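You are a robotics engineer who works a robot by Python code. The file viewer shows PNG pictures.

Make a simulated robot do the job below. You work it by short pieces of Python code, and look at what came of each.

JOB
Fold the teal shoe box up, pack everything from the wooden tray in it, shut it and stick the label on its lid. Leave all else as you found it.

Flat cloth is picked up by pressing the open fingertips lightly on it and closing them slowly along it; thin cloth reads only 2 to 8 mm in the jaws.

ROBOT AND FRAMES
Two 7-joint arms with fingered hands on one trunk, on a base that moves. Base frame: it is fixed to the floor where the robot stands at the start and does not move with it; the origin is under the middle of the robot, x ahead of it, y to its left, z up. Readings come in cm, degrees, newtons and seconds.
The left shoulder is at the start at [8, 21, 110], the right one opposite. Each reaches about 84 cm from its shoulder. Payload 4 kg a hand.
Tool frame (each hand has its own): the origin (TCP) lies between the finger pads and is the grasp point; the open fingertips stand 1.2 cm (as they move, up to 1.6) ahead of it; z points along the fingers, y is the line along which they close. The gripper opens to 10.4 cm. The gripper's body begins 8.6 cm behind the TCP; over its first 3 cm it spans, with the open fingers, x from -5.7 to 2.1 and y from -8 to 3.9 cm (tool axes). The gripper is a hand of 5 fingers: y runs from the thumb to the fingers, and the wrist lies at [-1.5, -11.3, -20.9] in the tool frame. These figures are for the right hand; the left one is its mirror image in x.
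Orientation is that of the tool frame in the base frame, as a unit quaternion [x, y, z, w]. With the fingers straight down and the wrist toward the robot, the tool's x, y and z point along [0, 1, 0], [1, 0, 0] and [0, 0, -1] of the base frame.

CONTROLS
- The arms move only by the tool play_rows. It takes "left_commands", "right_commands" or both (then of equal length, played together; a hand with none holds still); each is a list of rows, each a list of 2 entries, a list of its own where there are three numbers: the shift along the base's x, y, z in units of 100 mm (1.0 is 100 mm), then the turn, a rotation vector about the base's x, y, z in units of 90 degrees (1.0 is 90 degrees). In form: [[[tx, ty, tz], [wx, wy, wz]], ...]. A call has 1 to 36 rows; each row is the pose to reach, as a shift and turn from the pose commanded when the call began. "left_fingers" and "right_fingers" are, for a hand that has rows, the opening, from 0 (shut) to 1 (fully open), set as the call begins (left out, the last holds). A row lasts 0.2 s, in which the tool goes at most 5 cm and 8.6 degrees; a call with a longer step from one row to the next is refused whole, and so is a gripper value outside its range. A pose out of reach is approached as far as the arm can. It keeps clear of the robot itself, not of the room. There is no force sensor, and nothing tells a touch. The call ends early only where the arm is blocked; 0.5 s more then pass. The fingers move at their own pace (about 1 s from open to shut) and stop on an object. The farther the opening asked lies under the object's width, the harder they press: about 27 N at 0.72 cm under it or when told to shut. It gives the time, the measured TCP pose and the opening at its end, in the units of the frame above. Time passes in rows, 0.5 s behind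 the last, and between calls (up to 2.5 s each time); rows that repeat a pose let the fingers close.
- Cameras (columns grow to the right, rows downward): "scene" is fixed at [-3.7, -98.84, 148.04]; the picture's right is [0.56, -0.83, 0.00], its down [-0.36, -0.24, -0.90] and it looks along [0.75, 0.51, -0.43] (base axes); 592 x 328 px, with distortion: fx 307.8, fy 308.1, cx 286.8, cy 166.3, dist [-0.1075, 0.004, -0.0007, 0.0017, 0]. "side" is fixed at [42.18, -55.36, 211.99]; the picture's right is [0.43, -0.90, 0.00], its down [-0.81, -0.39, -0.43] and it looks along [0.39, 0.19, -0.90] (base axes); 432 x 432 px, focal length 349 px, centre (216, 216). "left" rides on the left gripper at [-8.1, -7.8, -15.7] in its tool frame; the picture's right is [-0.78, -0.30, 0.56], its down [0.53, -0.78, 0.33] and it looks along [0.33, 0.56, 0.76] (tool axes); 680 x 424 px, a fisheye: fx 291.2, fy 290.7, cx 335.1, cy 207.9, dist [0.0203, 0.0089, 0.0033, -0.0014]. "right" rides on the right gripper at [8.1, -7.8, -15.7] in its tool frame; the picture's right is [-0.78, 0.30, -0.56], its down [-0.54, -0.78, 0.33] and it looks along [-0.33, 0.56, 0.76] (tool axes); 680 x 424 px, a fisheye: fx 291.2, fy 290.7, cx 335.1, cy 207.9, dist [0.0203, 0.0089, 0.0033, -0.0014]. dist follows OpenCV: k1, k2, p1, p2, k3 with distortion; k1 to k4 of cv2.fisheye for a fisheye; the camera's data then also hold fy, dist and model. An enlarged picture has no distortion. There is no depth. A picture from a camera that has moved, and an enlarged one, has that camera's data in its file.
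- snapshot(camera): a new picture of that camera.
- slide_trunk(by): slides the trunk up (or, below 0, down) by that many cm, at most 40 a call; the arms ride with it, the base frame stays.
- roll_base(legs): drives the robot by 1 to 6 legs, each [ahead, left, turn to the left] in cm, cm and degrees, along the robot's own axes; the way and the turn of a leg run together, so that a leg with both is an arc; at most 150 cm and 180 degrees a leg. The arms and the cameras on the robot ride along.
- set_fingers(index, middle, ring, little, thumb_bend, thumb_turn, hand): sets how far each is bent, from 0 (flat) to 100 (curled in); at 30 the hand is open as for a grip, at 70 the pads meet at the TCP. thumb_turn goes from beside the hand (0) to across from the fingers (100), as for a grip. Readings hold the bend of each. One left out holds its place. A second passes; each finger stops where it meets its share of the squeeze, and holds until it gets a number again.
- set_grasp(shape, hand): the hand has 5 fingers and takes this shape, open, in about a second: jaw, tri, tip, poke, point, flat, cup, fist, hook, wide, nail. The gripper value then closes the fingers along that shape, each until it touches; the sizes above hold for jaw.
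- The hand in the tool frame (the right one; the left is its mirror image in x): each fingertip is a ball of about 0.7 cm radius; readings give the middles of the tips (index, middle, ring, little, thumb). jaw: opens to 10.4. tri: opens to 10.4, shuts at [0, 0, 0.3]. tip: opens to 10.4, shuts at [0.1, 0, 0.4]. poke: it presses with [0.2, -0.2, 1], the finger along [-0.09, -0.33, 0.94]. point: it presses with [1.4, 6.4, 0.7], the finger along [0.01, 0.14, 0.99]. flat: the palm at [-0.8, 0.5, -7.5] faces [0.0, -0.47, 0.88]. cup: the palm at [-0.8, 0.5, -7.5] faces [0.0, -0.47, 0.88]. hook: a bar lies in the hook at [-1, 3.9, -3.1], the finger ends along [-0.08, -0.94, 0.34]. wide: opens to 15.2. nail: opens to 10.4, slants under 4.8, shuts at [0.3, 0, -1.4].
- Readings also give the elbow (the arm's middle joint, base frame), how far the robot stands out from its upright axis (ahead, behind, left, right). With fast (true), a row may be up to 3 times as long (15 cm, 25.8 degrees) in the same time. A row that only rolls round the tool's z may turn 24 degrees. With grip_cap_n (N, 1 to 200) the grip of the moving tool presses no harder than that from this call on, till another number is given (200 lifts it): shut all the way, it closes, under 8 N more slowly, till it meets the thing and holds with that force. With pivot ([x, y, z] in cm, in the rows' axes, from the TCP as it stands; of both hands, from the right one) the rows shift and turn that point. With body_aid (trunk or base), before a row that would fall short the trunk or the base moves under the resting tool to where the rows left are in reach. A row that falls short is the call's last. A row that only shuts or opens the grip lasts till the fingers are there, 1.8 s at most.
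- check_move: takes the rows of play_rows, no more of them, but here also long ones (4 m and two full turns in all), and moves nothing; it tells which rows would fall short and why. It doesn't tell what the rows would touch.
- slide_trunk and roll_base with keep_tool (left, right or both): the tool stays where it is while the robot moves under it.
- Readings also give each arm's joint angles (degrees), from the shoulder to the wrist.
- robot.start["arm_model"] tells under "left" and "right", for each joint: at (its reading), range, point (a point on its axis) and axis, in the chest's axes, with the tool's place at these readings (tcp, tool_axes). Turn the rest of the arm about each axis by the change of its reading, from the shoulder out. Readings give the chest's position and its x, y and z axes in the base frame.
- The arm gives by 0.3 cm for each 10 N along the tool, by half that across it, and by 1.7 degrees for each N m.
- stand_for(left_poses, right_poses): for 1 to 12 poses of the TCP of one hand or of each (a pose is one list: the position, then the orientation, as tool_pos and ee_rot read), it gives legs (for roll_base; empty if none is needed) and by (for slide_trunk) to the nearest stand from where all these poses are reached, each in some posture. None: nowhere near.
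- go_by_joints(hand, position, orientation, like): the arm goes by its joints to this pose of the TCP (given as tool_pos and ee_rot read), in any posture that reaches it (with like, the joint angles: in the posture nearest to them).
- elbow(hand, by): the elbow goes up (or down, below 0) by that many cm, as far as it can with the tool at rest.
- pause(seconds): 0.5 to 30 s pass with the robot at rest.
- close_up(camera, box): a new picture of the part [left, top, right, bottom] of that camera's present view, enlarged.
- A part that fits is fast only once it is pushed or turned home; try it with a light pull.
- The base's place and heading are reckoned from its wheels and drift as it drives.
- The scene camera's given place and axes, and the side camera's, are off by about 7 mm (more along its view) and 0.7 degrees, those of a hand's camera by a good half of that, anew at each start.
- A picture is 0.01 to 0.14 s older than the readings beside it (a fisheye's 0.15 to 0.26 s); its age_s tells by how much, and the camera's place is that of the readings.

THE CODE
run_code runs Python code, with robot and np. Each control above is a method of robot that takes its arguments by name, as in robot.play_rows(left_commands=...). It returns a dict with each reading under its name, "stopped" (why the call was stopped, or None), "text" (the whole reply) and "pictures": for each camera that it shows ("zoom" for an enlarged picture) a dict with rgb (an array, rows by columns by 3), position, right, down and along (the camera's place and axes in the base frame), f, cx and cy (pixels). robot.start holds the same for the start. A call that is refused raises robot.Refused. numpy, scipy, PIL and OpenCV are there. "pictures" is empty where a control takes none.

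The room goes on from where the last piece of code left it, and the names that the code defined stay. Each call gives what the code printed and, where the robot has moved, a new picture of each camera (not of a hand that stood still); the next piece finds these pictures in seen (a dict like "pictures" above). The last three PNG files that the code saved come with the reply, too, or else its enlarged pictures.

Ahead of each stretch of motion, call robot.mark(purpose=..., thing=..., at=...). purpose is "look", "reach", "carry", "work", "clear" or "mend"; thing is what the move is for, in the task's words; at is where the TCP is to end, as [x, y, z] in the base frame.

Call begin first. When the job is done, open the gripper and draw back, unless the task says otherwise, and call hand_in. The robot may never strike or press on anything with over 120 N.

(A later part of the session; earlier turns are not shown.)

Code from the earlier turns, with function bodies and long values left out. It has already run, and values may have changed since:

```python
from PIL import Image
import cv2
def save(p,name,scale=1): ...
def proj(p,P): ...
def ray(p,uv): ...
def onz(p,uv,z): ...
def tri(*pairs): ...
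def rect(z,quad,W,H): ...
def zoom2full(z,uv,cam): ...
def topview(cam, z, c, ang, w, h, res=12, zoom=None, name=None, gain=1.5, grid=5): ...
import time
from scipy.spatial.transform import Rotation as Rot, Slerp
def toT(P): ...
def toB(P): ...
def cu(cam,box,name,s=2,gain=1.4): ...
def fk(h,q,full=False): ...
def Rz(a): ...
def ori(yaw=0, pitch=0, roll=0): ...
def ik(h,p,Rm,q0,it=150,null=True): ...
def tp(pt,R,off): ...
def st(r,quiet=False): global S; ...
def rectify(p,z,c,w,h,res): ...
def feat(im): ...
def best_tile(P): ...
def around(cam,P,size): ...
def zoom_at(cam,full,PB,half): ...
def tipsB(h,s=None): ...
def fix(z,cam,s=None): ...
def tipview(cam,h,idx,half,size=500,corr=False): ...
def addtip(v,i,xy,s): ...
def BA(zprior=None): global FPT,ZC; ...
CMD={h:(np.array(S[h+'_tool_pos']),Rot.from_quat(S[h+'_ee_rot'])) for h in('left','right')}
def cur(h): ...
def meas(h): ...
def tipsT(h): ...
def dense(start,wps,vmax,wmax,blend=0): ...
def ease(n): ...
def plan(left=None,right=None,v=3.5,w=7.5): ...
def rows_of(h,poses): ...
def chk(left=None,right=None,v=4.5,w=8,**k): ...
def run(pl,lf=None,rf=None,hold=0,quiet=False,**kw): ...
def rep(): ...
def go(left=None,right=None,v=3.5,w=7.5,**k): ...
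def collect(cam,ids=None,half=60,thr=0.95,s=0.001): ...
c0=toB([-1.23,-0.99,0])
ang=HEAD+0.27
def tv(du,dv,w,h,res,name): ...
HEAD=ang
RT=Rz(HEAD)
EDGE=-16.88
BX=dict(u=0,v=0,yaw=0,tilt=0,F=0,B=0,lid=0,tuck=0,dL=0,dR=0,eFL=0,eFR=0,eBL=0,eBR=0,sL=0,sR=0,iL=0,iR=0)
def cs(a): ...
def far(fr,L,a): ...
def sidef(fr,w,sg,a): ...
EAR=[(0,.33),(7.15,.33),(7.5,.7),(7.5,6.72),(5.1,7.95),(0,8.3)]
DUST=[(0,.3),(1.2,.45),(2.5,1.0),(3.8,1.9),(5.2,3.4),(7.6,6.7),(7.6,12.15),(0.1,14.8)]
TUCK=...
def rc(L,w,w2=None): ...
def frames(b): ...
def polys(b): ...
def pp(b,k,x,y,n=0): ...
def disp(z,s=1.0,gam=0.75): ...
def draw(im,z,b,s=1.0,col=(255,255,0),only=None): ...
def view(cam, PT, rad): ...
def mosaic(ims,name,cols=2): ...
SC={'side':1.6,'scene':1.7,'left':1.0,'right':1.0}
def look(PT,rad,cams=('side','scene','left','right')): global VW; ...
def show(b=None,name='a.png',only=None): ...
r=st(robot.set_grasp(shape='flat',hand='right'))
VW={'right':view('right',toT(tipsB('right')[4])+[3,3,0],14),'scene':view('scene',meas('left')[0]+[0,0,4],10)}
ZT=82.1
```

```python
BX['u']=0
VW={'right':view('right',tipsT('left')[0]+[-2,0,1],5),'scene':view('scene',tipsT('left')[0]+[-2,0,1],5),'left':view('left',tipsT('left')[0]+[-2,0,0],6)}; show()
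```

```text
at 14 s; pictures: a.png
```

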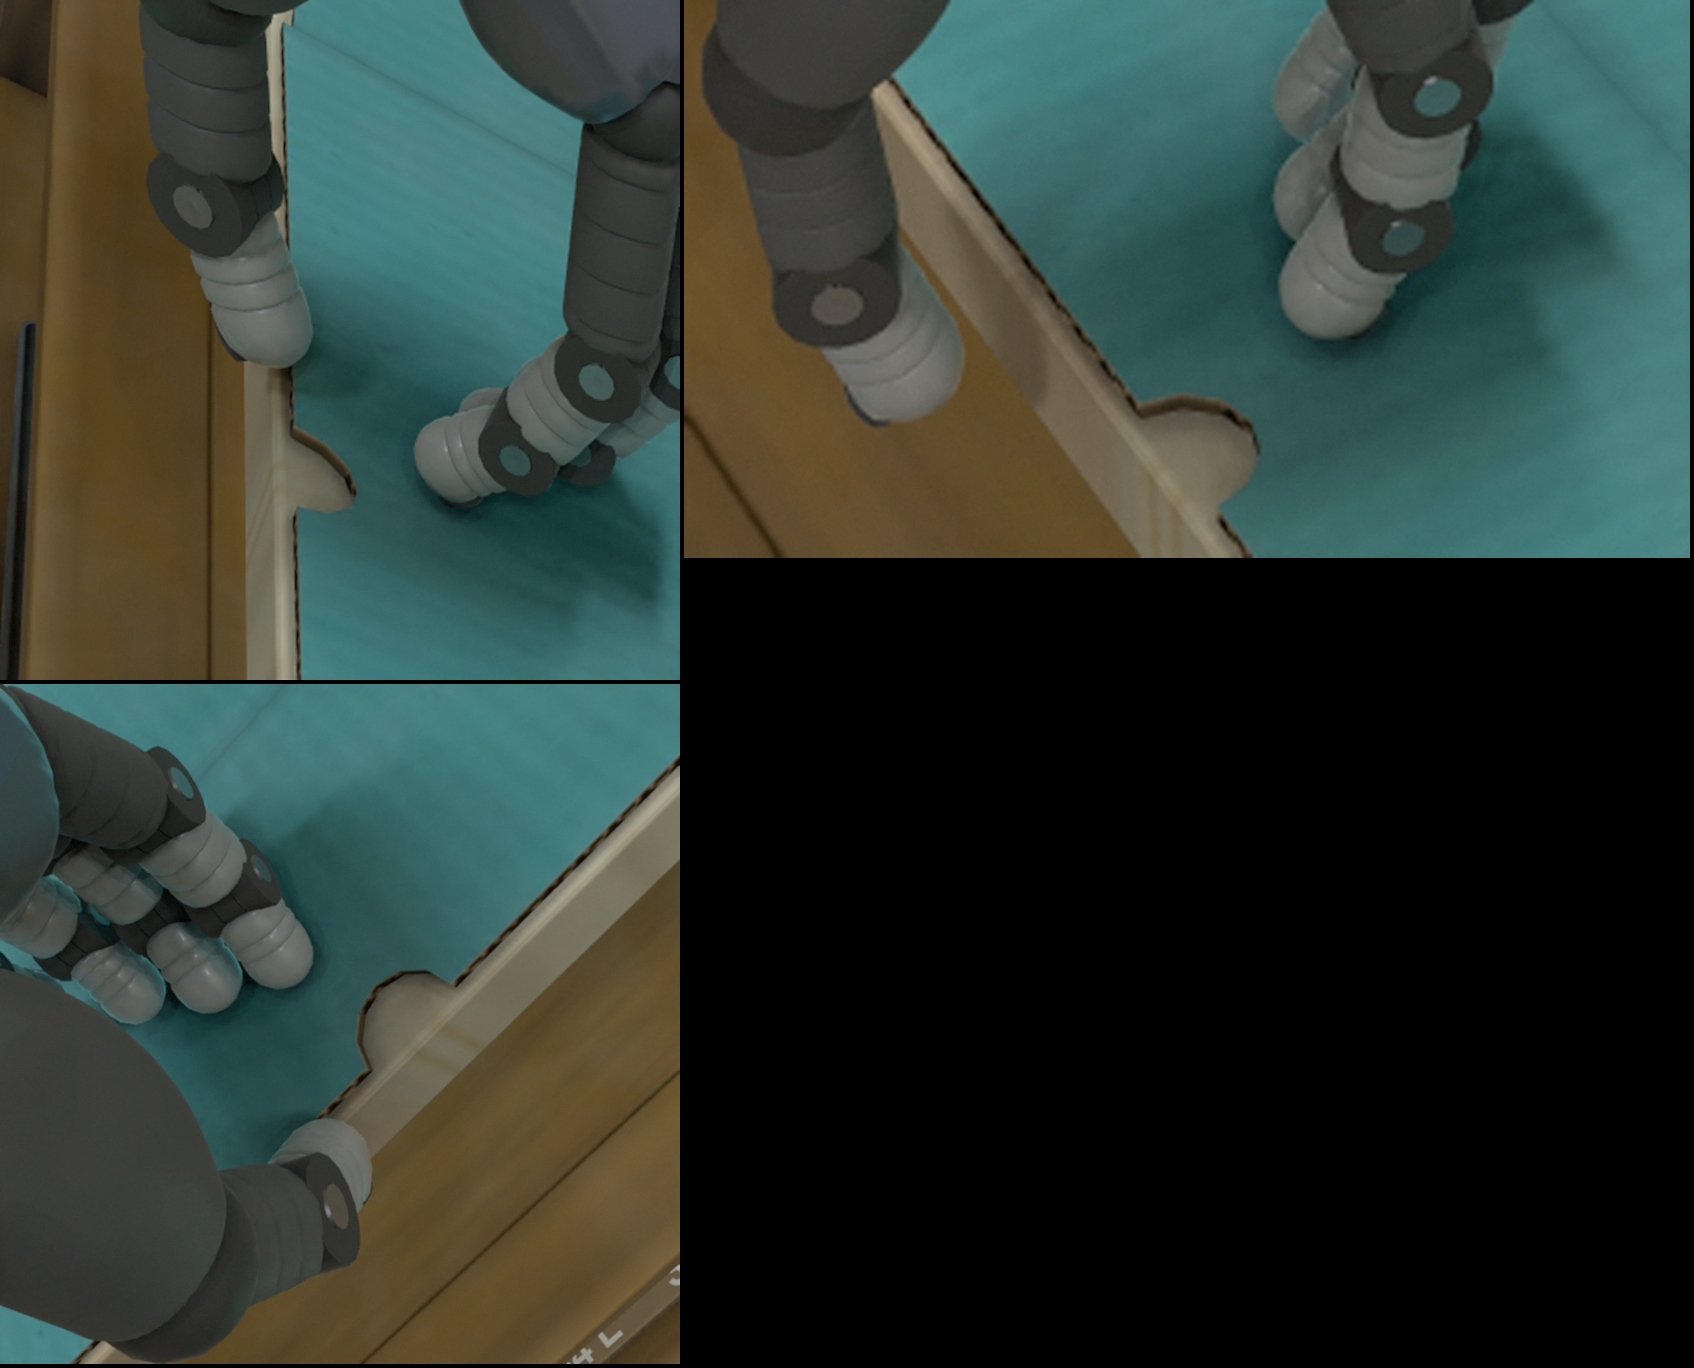

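```python
robot.mark(purpose='mend',thing='teal shoe box',at=toB([-1.2,2,83.1]).tolist())
RL=ori(-15,1)
go(left=[(np.array([-15,2,85.5]),ori(-15,0)),(np.array([-2.5,2,85.8]),RL),(np.array([-1.2,2,84.8]),RL),(np.array([-1.2,2,83.05]),RL)],v=2.6,lf=1.0)
print(tipsT('left'))
robot.mark(purpose='work',thing='teal shoe box',at=toB([-13.6,2,83.05]).tolist())
go(left=[(np.array([-5.2,2,83.05]),RL)],v=1.3)
print(tipsT('left'))
BX['u']=-4
look([4,0,82],34,('side','right')); show(BX)
```

```text
t 16.8
  left [-1.19  2.14 83.23] err [0.01 0.14 0.18] [-0.1 -0.5 -0. ] open 9.55 bend [31 30 30 33 34 97] q [-21  20  -5  80  -6 -62  12] elb [-39.  20.  97.]
  right [-13.06 -34.85  97.12] err [-0.12  0.1  -0.07] [-0.1 -0.2 -0.1] open 0.0 bend [ 1  0  0  2 70  0] q [  80   41  -49   88   79 -102  -68] elb [-44. -38. 102.]
[[ 4.32  0.02 83.12]
 [ 4.76  1.74 82.96]
 [ 5.3   3.32 83.38]
 [ 5.15  4.76 85.11]
 [-6.91  3.71 82.95]]
t 18.3
  left [-4.96  1.96 83.25] err [ 0.24 -0.04  0.2 ] [-0.1 -0.5 -0. ] open 9.48 bend [31 29 30 32 35 97] q [-23  14  -6  88  -8 -63  15] elb [-41.  21.  96.]
  right [-13.1  -34.94  97.18] err [-0.17  0.01 -0.01] [-0.1 -0.2 -0.1] open 0.0 bend [ 1  0  0  2 70  0] q [  80   41  -49   89   79 -102  -68] elb [-44. -38. 102.]
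[[  0.55  -0.16  83.14]
 [  1.15   1.43  82.99]
 [  1.53   3.14  83.4 ]
 [  1.36   4.73  85.18]
 [-10.58   3.36  82.94]]
at 18 s; pictures: scene, left, side, a.png
```

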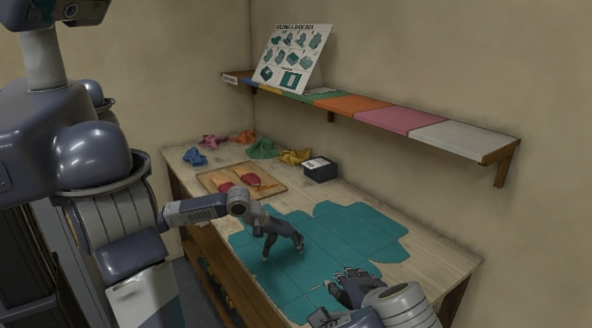

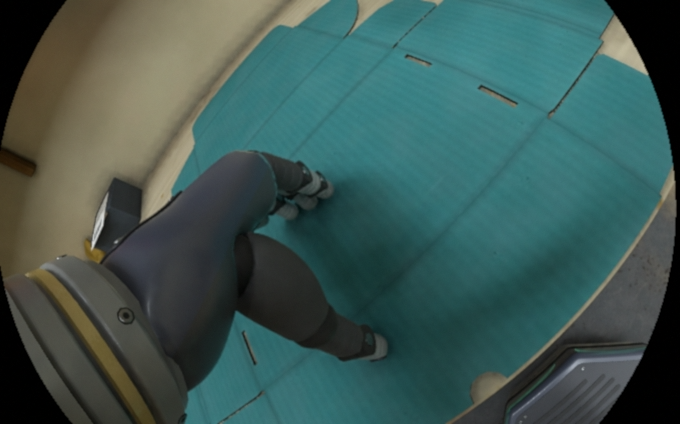

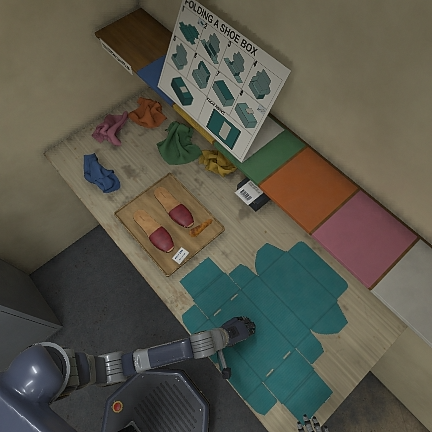

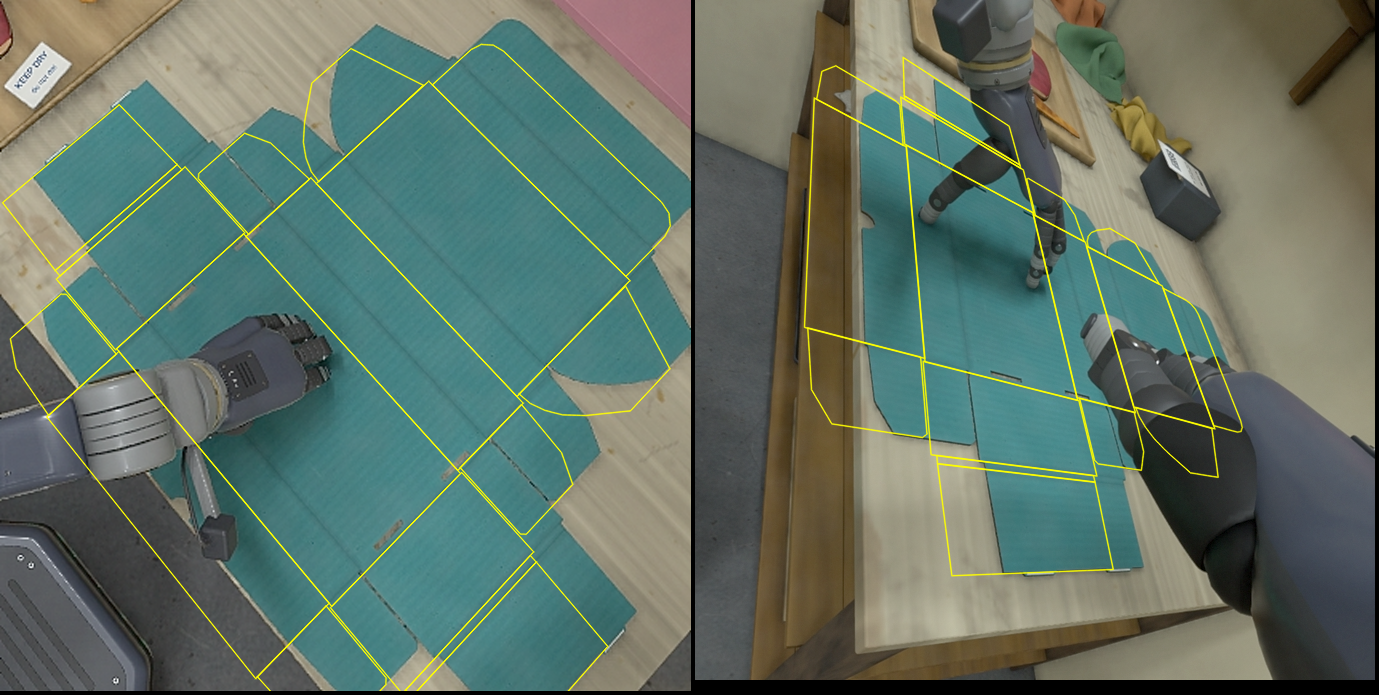

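```python
ZT=82.02; BX['u']=0
FLAT=np.array(S['right_fingertips']); 
JAWL=np.array([[-0.63, 5.82, 0.25], [1.05, 5.88, 0.45], [2.78, 5.92, -0.05], [4.24, 5.69, -1.91], [0.0, -5.92, 0.18]])
RL=ori(0,-6,8); RR=ori(80,10)
Lw=[(cur('left')[0]+[0,1,2.8],cur('left')[1]),tp((8.5,25,86),RL,JAWL[1]),tp((9.1,27.5,84.5),RL,JAWL[1]),tp((9.1,27.5,82.58),RL,JAWL[1])]
Rw=[tp((8.5,-27,86.5),RR,FLAT[0]),tp((9.1,-27,84.5),RR,FLAT[0]),tp((9.1,-27,82.52),RR,FLAT[0])]
r=robot.check_move(**{h+'_commands':rows_of(h,p) for h,p in plan(Lw,Rw,v=2.8).items()}); print(r['text'])
if 'every row' in r['text']:
    robot.mark(purpose='mend',thing='teal shoe box',at=toB(Lw[-1][0]).tolist())
    go(Lw,Rw,v=2.8); print(tipsT('left'),tipsT('right'))
    VW={'right':view('right',[8,-24,82],12),'left':view('left',[8,27,82],8),'scene':view('scene',[8,0,82],30)}; show()
```

```text
right hand would fall short: row 9, 10, 11, 12, 13 (row 9: joint 4 at its end (1 is at the shoulder); short by 1.6 cm and 1.0 degrees; no clear posture reaches the last pose from here; it does with the base 10.0 cm ahead and 0.0 to the left and the trunk moved by -15.0; with body_aid the robot looks for a place from which the rows are in reach)
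left fingertips at the last pose, as now bent (base frame): [[79.2, -39.4, 82.4], [79.8, -37.8, 82.5], [80.6, -36.4, 83.1], [80.9, -35.2, 85.3], [68.7, -34.7, 83.8]]
right fingertips at the last pose, as now bent (base frame): [[58.8, -88.1, 82.5], [61.2, -88.2, 82.5], [62.7, -90.2, 82.8], [63.2, -93.5, 83.4], [54.1, -90.1, 84.4]]
at 20 s; pictures: scene, side
```

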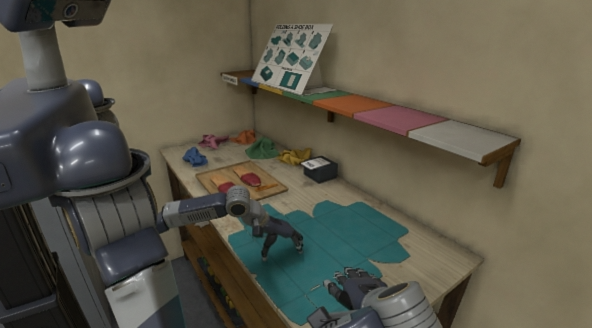

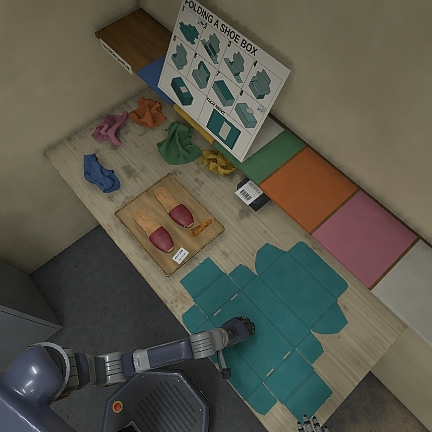

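```python
def chest(): 
    return np.array(S['chest position']),np.array(S['chest axes']).T
def ikT(h,p,R,dz=0,dxy=(0,0),q0=None):
    c,A=chest(); pB=toB(np.array(p)-[dxy[0],dxy[1],dz]); 
    q,e1,e2,mg,pts=ik(h,A.T@(pB-c),A.T@(RT*R).as_matrix(),q0 if q0 is not None else S[h+'_joint angles'])
    return q,e1,mg,toT(pts@A.T+c)+[dxy[0],dxy[1],dz]
tests={'pull45':('right',)+tp((9.1,-27,82.5),ori(45,5),FLAT[0]),
'pre75':('right',)+tp((2,-23,83.3),ori(75,14),FLAT[1]),
'pre60':('right',)+tp((5,-22,83.3),ori(60,14),FLAT[1]),
'in75':('right',)+tp((4,-10,84),ori(75,14),FLAT[1]),
'over':('right',)+tp((-12,-10,92),ori(100,10),FLAT[1]),
'front':('right',)+tp((-26,-5,80),ori(55,28),FLAT[1]),
'side':('right',)+tp((-18.5,-22,80),ori(45,25),FLAT[1]),
'Lseesaw':('left',np.array([-14,2,84.]),Rot.from_euler('y',-28,degrees=True)*ori(-15,0))}
print(toT(S['chest position']))
for dz in (0,-5,-10):
    print(dz)
    for k,(h,p,R) in tests.items():
        q,e,mg,pts=ikT(h,p,R,dz); print('  ',k,np.round(q),round(e,1),round(mg),np.round(pts[3]),np.round(pts[5]))
```

```text
[-54.29   1.28 125.93]
0
   pull45 [ 47.  46. -43.  39.  73. -64. -80.] 0.0 37 [-33. -35. 104.] [ -5. -45.  99.]
   pre75 [  41.   54.  -40.   16.   84.  -85. -117.] 0.0 14 [-29. -35. 107.] [ -4. -48.  96.]
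   pre60 [ 51.  42. -46.  41.  83. -74. -97.] 0.0 39 [-35. -35. 103.] [ -8. -45.  96.]
   in75 [ 38.  44. -49.  40.  86. -75. -97.] 0.0 38 [-32. -33. 103.] [ -2. -35.  97.]
   over [ 62.  54. -83.  72. 101. -86. -93.] 0.0 29 [-36. -42. 108.] [ -7. -34. 107.]
   front [   8.  -34.   18.   87.   84.  -71. -121.] 0.0 32 [-65. -17. 102.] [-42. -29.  87.]
   side [  29.   -7.   36.   75.   61.  -97. -117.] 0.0 18 [-50. -16.  96.] [-38. -42.  88.]
   Lseesaw [-27. -14. -18. 100. -57. -40.  54.] 0.0 47 [-55.  27.  97.] [-33.   6.  98.]
-5
   pull45 [ 51.  48. -49.  48.  74. -68. -71.] 0.0 46 [-34. -37. 100.] [ -5. -45.  99.]
   pre75 [  49.   54.  -53.   32.   92.  -87. -106.] 0.0 28 [-32. -38. 102.] [ -4. -48.  96.]
   pre60 [ 56.  44. -52.  51.  84. -76. -88.] 0.0 39 [-36. -37.  98.] [ -8. -45.  96.]
   in75 [ 43.  46. -55.  51.  88. -76. -88.] 0.0 39 [-32. -35.  99.] [ -2. -35.  97.]
   over [ 62.  60. -83.  78. 106. -87. -87.] 0.0 28 [-36. -43. 106.] [ -7. -34. 107.]
   front [   7.  -39.   18.   99.   84.  -72. -113.] 0.0 27 [-67. -17.  99.] [-42. -29.  87.]
   side [   9.  -12.   49.   87.   69.  -97. -106.] 0.0 18 [-54. -17.  92.] [-38. -42.  88.]
   Lseesaw [-29. -13. -18. 109. -50. -47.  44.] 0.0 38 [-54.  27.  92.] [-33.   6.  98.]
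-10
   pull45 [ 55.  52. -53.  55.  76. -71. -64.] 0.0 44 [-34. -39.  97.] [ -5. -45.  99.]
   pre75 [ 54.  57. -59.  42.  97. -88. -97.] 0.0 27 [-33. -40.  99.] [ -4. -48.  96.]
   pre60 [ 60.  47. -56.  59.  87. -78. -80.] 0.0 37 [-37. -39.  95.] [ -8. -45.  96.]
   in75 [ 47.  50. -60.  58.  91. -78. -80.] 0.0 37 [-32. -37.  96.] [ -2. -35.  97.]
   over [ 63.  66. -80.  81. 111. -89. -82.] 0.0 26 [-35. -44. 103.] [ -7. -34. 107.]
   front [   7.  -43.   20.  110.   83.  -73. -105.] 0.0 23 [-68. -16.  95.] [-42. -29.  87.]
   side [ -9. -20.  59.  96.  79. -92. -96.] 0.0 23 [-58. -20.  88.] [-38. -42.  88.]
   Lseesaw [-29. -10. -19. 117. -44. -55.  36.] 0.0 30 [-53.  27.  87.] [-33.   6.  98.]
at 20 s; pictures: none, as the robot has not moved
```

```python
def ok(left=None,right=None,v=3.5,w=7.5):
    pl=plan(left,right,v,w); n=len(next(iter(pl.values()))); idx=sorted(set(np.linspace(0,n-1,min(n,36)).round().astype(int)))
    r=robot.check_move(**{h+'_commands':rows_of(h,[p[i] for i in idx]) for h,p in pl.items()})
    g='every row is in reach' in r['text']
    if not g: print(r['text'])
    return g
RR=ori(45,5)
Rw=[tp((8.5,-27,86.5),RR,FLAT[0]),tp((9.1,-27,84.5),RR,FLAT[0]),tp((9.1,-27,82.52),RR,FLAT[0])]
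if ok(Lw,Rw,v=2.8):
    robot.mark(purpose='mend',thing='teal shoe box',at=toB(Lw[-1][0]).tolist())
    go(Lw,Rw,v=2.8); print(tipsT('left'),tipsT('right'))
    VW={'right':view('right',[8,-24,82],12),'left':view('left',[8,27,82],8),'scene':view('scene',[8,0,82],30)}; show()
```

```text
t 25.5
  left [ 3.32 26.47 83.64] err [0.02 0.16 0.15] [ 0.1 -0.3 -0.2] open 10.0 bend [31 30 30 31 32 97] q [  0  26   5  75  -6 -68  -7] elb [-35.  23.  98.]
  right [  3.08 -34.2   79.8 ] err [-0.32  0.07  0.19] [ 0.1 -0.1 -0.1] open 0.0 bend [ 1  0  0  0 70  0] q [ 49  45 -46  42  73 -64 -78] elb [-34. -35. 104.]
[[ 9.13 25.96 82.71]
 [ 9.13 27.65 82.87]
 [ 9.27 29.33 83.44]
 [ 9.12 30.54 85.53]
 [-2.65 26.43 84.03]] [[  8.79 -26.95  82.73]
 [ 11.26 -27.52  82.74]
 [ 12.14 -29.79  83.14]
 [ 12.04 -33.11  83.9 ]
 [  3.88 -27.77  84.97]]
at 25 s; pictures: scene, right, left, side, a.png
```

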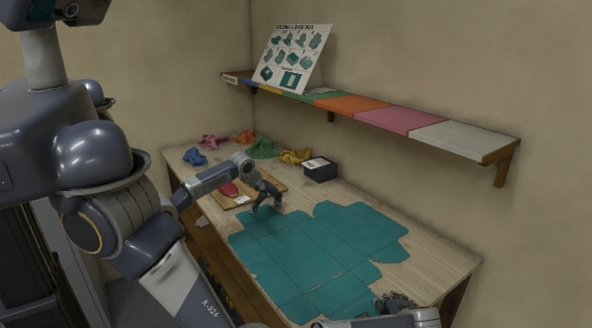

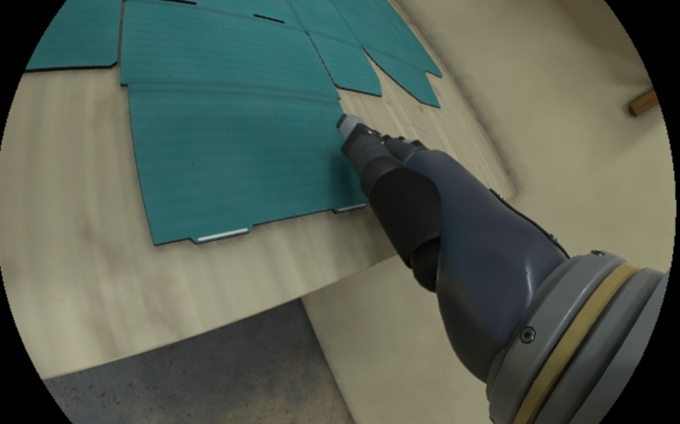

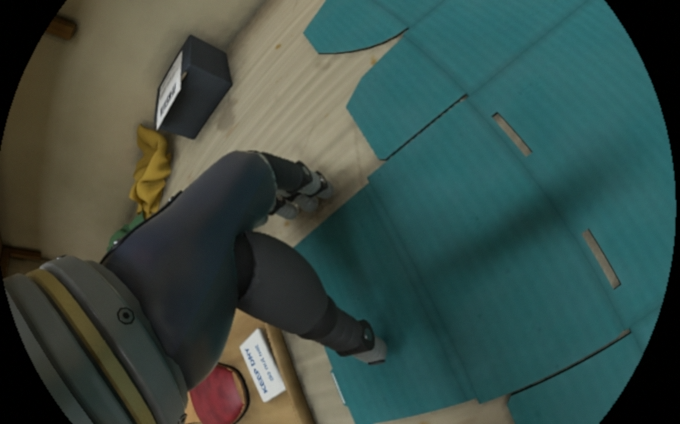

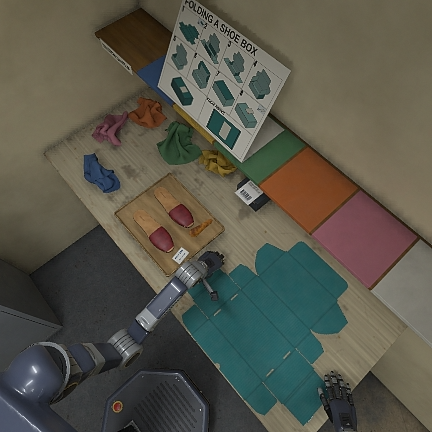

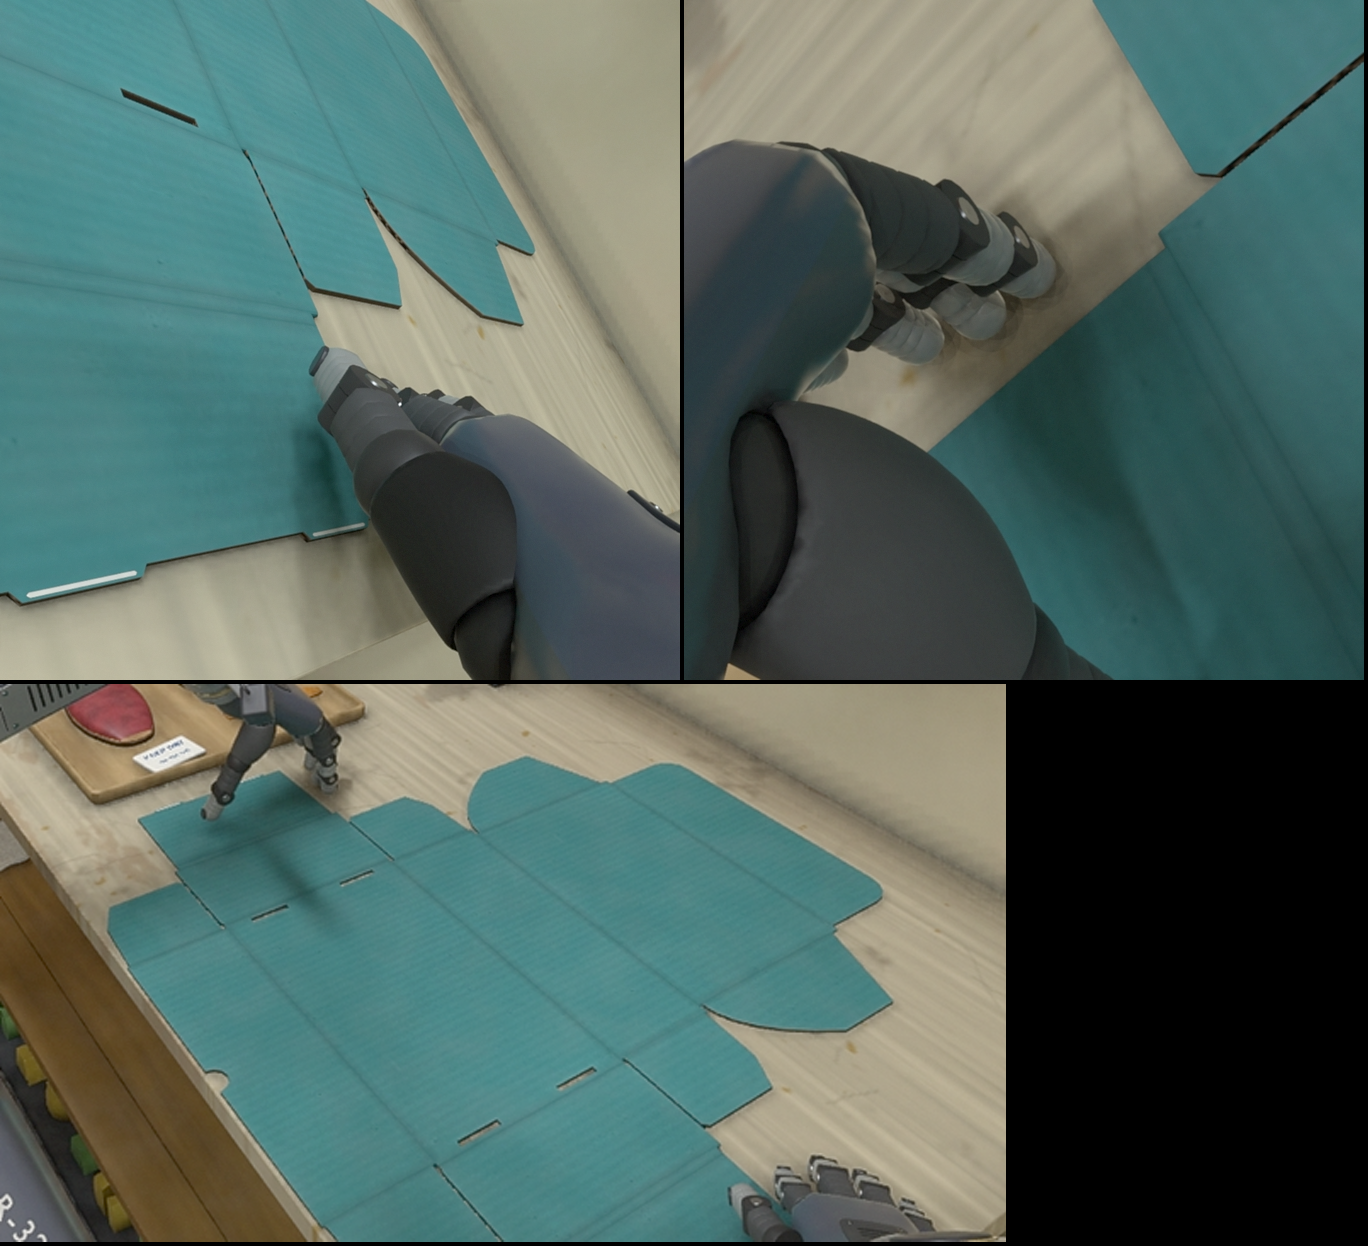

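```python
def sh(h,d): p,R=cur(h); return (p+np.array(d,float),R)
robot.mark(purpose='work',thing='teal shoe box',at=toB(cur('left')[0]+[-13.5,0,0]).tolist())
go([sh('left',[-5.1,0,0])],[sh('right',[-4.9,0,0])],v=1.2); print(tipsT('left')[0],tipsT('right')[0])
BX['u']=-4
look([4,0,82],34,('side','scene')); show(BX)
```

```text
t 27.2
  left [-1.6  26.38 83.67] err [0.2  0.06 0.18] [ 0.1 -0.5 -0.1] open 10.15 bend [31 30 30 31 30 97] q [  0  17   5  87  -6 -71  -7] elb [-40.  22.  96.]
  right [ -1.73 -34.22  79.63] err [-0.23  0.05  0.02] [ 0.2 -0.  -0.1] open 9.59 bend [ 0  0  0  0 70  0] q [ 60  38 -50  56  69 -68 -75] elb [-39. -35. 102.]
[ 4.16 25.88 82.81] [  4.03 -26.82  82.94]
at 27 s; pictures: scene, right, left, side, a.png
```

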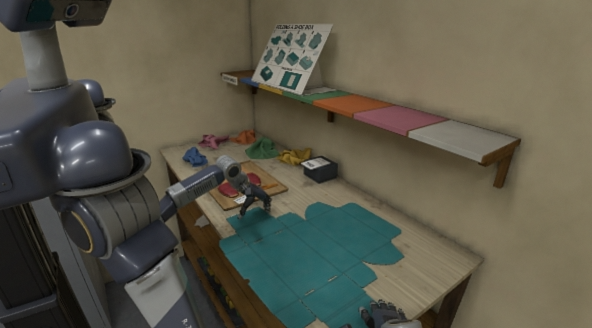

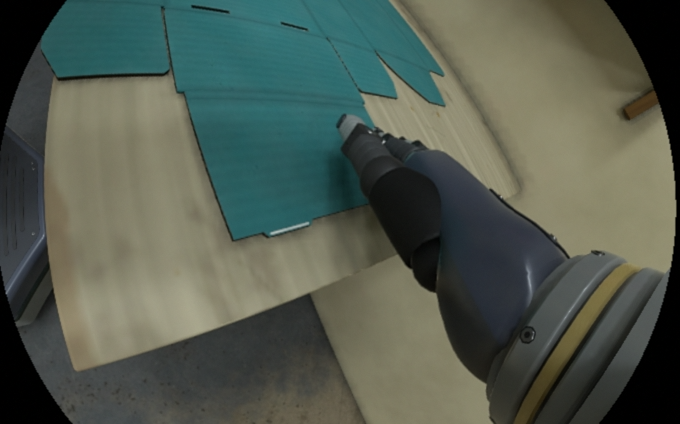

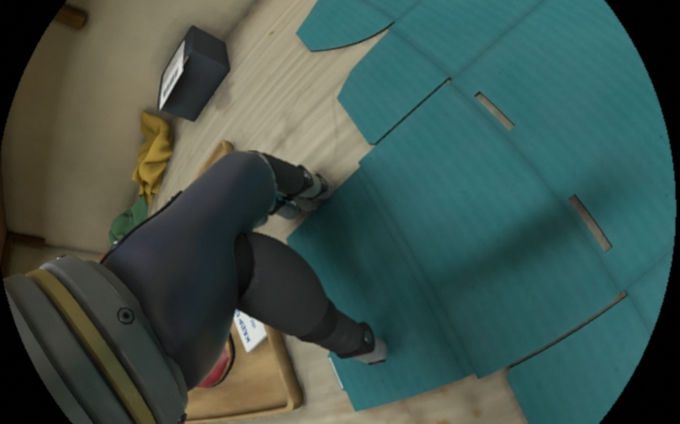

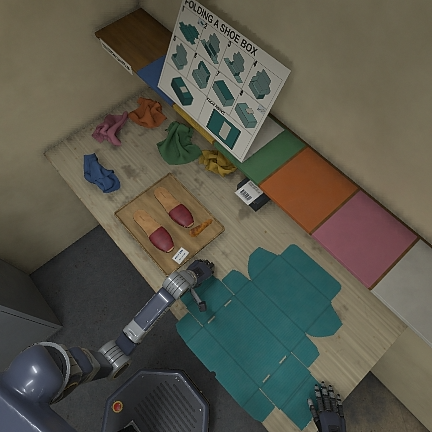

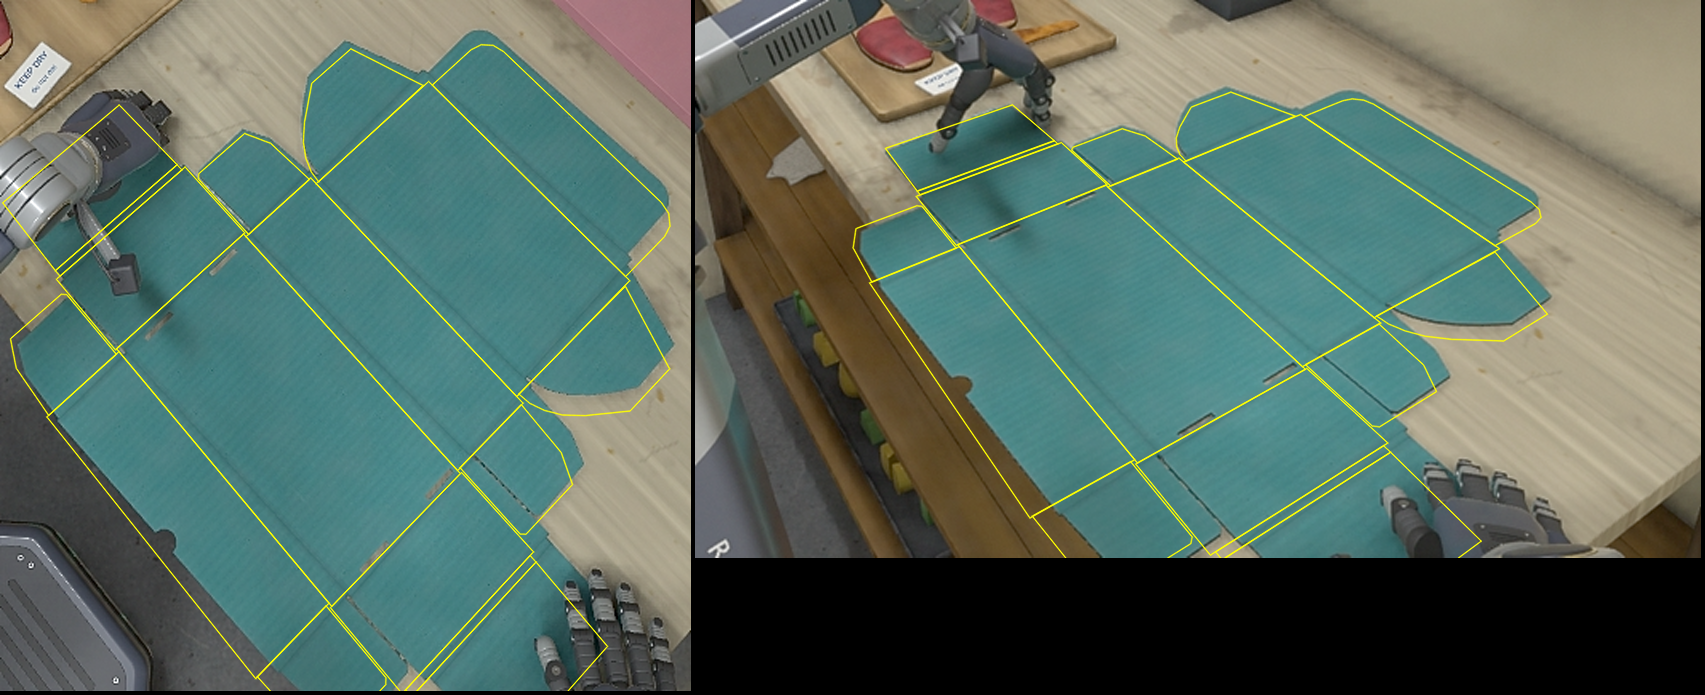

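```python
from matplotlib.path import Path as MPath
```

```text
Traceback (most recent call last):
  File "code26", line 2, in <module>
    from matplotlib.path import Path as MPath
ModuleNotFoundError: No module named 'matplotlib'
at 27 s; pictures: none, as the robot has not moved
```

```python
from scipy.ndimage import map_coordinates
def prep(z):
    if '_g' in z: return z['_g']
    im=np.asarray(z['rgb']).astype(np.float32); s=im.sum(-1)+6
    teal=((im[...,1]-im[...,0])/s>0.10)&((im[...,2]-im[...,0])/s>0.09)&((im[...,2]-im[...,1])/s<0.075)
    near=cv2.dilate(teal.astype(np.uint8),np.ones((5,5)))>0
    T=cv2.GaussianBlur(teal.astype(np.float32),(0,0),0.7); Lg=np.log(cv2.GaussianBlur(im[...,1],(0,0),0.8)+8)
    gx=np.stack([cv2.Sobel(T,5,1,0)/8*1.0,cv2.Sobel(Lg,5,1,0)/8*near*8],-1); gy=np.stack([cv2.Sobel(T,5,0,1)/8*1.0,cv2.Sobel(Lg,5,0,1)/8*near*8],-1)
    Jxx=(gx*gx).sum(-1);Jyy=(gy*gy).sum(-1);Jxy=(gx*gy).sum(-1); m=np.sqrt(Jxx+Jyy)+1e-6; w=np.tanh(np.maximum(m-0.04,0)/0.25)/m**2
    J=np.stack([Jxx*w,Jxy*w,Jyy*w],-1).astype(np.float32)
    z['_g']={s_:cv2.GaussianBlur(J,(0,0),s_)*s_**0.9 for s_ in(1.0,2.5,6.0)}; return z['_g']
def samples(b,step=1.0):
    F=frames(b); P=[];Tn=[];own=[]
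    for j,(k,(fr,pl)) in enumerate(F.items()):
        if k[0]=='r': continue
        pl=np.array(pl,float); q=np.roll(pl,-1,0)
        for a,c in zip(pl,q):
            if abs(a[0])<0.11 and abs(c[0])<0.11 and k!='base': continue
            L=np.linalg.norm(c-a); n=max(1,int(L/step)); t=(np.arange(n)+.5)/n; xy=a+(c-a)*t[:,None]
            P.append(fr[0]+xy[:,:1]*fr[1]+xy[:,1:]*fr[2]); d=(c-a)/L; Tn.append(np.tile(d[0]*fr[1]+d[1]*fr[2],(n,1))); own+= [j]*n
    return np.concatenate(P),np.concatenate(Tn),np.array(own),F
def visible(P,own,F,o):
    vis=np.ones(len(P),bool); D=P-o
    for j,(k,(fr,pl)) in enumerate(F.items()):
        den=D@fr[3]; t=((fr[0]-o)@fr[3])/np.where(np.abs(den)<1e-9,1e-9,den); H=o+D*t[:,None]-fr[0]; x=H@fr[1]; y=H@fr[2]
        ins=(t>0)&((1-t)*np.linalg.norm(D,axis=1)>0.5)&(own!=j); pl=np.array(pl,float); q=np.roll(pl,-1,0)
        for a,c in zip(pl,q): ins&=((c[0]-a[0])*(y-a[1])-(c[1]-a[1])*(x-a[0]))>0
        vis&=~ins
    return vis
def score(b,views,sg):
    P,Tn,own,F=samples(b); PB=toB(P); PB2=toB(P+0.2*Tn); tot=0
    for z in views:
        J=prep(z)[sg]; v=visible(P,own,F,toT(z['position']))&(((PB-z['position'])@z['along'])>2)
        uv=proj(z,PB[v]); t=proj(z,PB2[v])-uv; t/=np.linalg.norm(t,axis=1,keepdims=True)+1e-9
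        g=cv2.remap(J,uv[None,:,0].astype(np.float32),uv[None,:,1].astype(np.float32),cv2.INTER_LINEAR)[0] if len(uv) else np.zeros((0,3))
        nx,ny=-t[:,1],t[:,0]; a=g[:,0]*nx*nx+2*g[:,1]*nx*ny+g[:,2]*ny*ny; tot+=(a-0.6*(g[:,0]+g[:,2]-a)).sum()
    return tot
def fit(keys,b=None,views=None,wide=None,levels=(6.0,2.5,1.0)):
    b=b if b is not None else BX; views=views or list(VW.values())
    unit=lambda k:0.12 if k in('u','v') else 0.35 if k in('yaw','tilt') else 1.0
    if wide:
        for k,(lo,hi) in wide.items():
            xs=np.arange(lo,hi+1e-6,2*unit(k)); sc=[score({**b,k:x},views,2.5) for x in xs]; b[k]=float(xs[np.argmax(sc)])
    for sg in levels:
        for rep_ in range(2):
            for k in keys:
                xs=b[k]+np.arange(-3,4)*unit(k)*sg*(0.5 if rep_==0 else 0.25); sc=[score({**b,k:x},views,sg) for x in xs]; b[k]=float(xs[np.argmax(sc)])
    print({k:round(b[k],2) for k in dict.fromkeys(list(keys)+list(wide or []))}); return b
BX.update(u=-3,yaw=2.3)
t0=time.time(); fit(['u','v','yaw']); print(time.time()-t0); print(tipsT('right'),tipsT('left'))
print(pp(BX,'iR',3.8,7.48),pp(BX,'iL',2.8,7.52))
VW['scene']=view('scene',[5,-27,82],8); show(BX)
```

```text
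{'u': -2.87, 'v': -0.29, 'yaw': 2.69}
2.565884828567505
[[  4.03 -26.82  82.94]
 [  6.46 -27.62  82.55]
 [  7.34 -29.81  82.96]
 [  7.24 -33.13  83.72]
 [ -0.92 -27.8   84.82]] [[ 4.16 25.88 82.81]
 [ 4.21 27.57 82.92]
 [ 4.34 29.25 83.49]
 [ 4.18 30.45 85.57]
 [-7.57 26.33 84.04]]
[  5.88 -26.96  82.12] [ 3.42 26.1  82.12]
at 27 s; pictures: a.png
```

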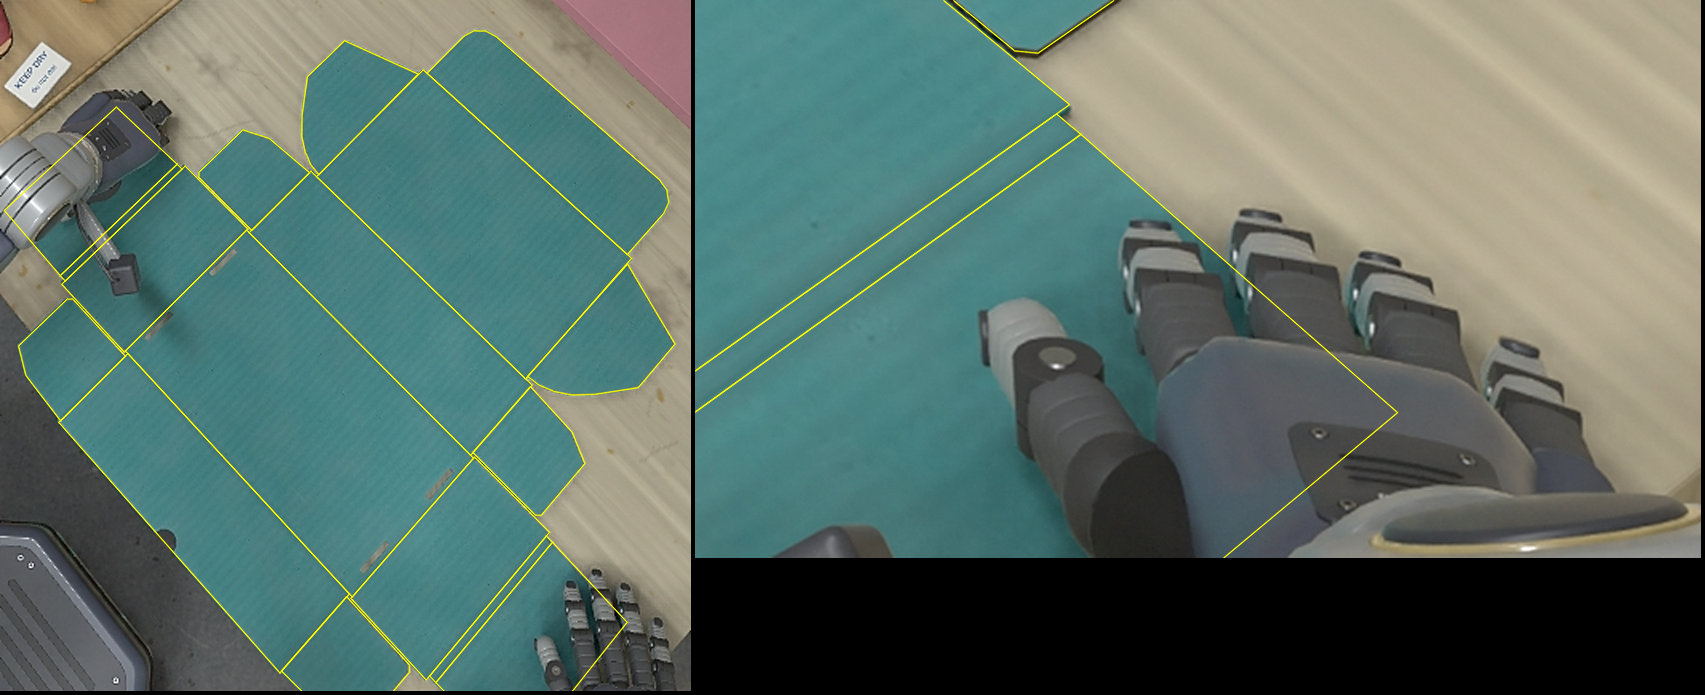

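```python
p,R=cur('right'); m=p+R.apply(FLAT[1]); RR=ori(45,5,6)
go([sh('left',[-8.3,0,0])],[tp(m+[-2.5,0,-0.03],RR,FLAT[1]),tp(m+[-10.8,0,-0.03],RR,FLAT[1])],v=1.5); print(tipsT('left')[:2],tipsT('right')[:3])
BX.update(u=-12.4,yaw=0)
look([-4,0,82],34,('side','scene')); fit(['u','v','yaw'],wide={'yaw':(-5,5),'u':(-14,-6)}); show(BX)
```

```text
t 29.7
  left [-9.88 26.32 83.74] err [0.22 0.01 0.25] [-0.1 -1.  -0.1] open 10.08 bend [35 31 30 31 30 97] q [  0   1   5 104  -4 -72  -8] elb [-48.  22.  96.]
  right [-12.76 -34.02  79.77] err [-0.26  0.05  0.07] [ 0.3 -0.2  0. ] open 0.0 bend [ 0  0  0  0 70  0] q [ 82  25 -54  74  62 -84 -76] elb [-46. -31.  98.]
[[-4.89 25.93 82.68]
 [-4.22 27.45 82.97]] [[ -6.78 -26.87  83.22]
 [ -4.51 -27.61  82.56]
 [ -3.48 -29.83  82.78]]
{'u': -12.8, 'v': -0.02, 'yaw': 0.64}
at 30 s; pictures: scene, right, left, side, a.png
```

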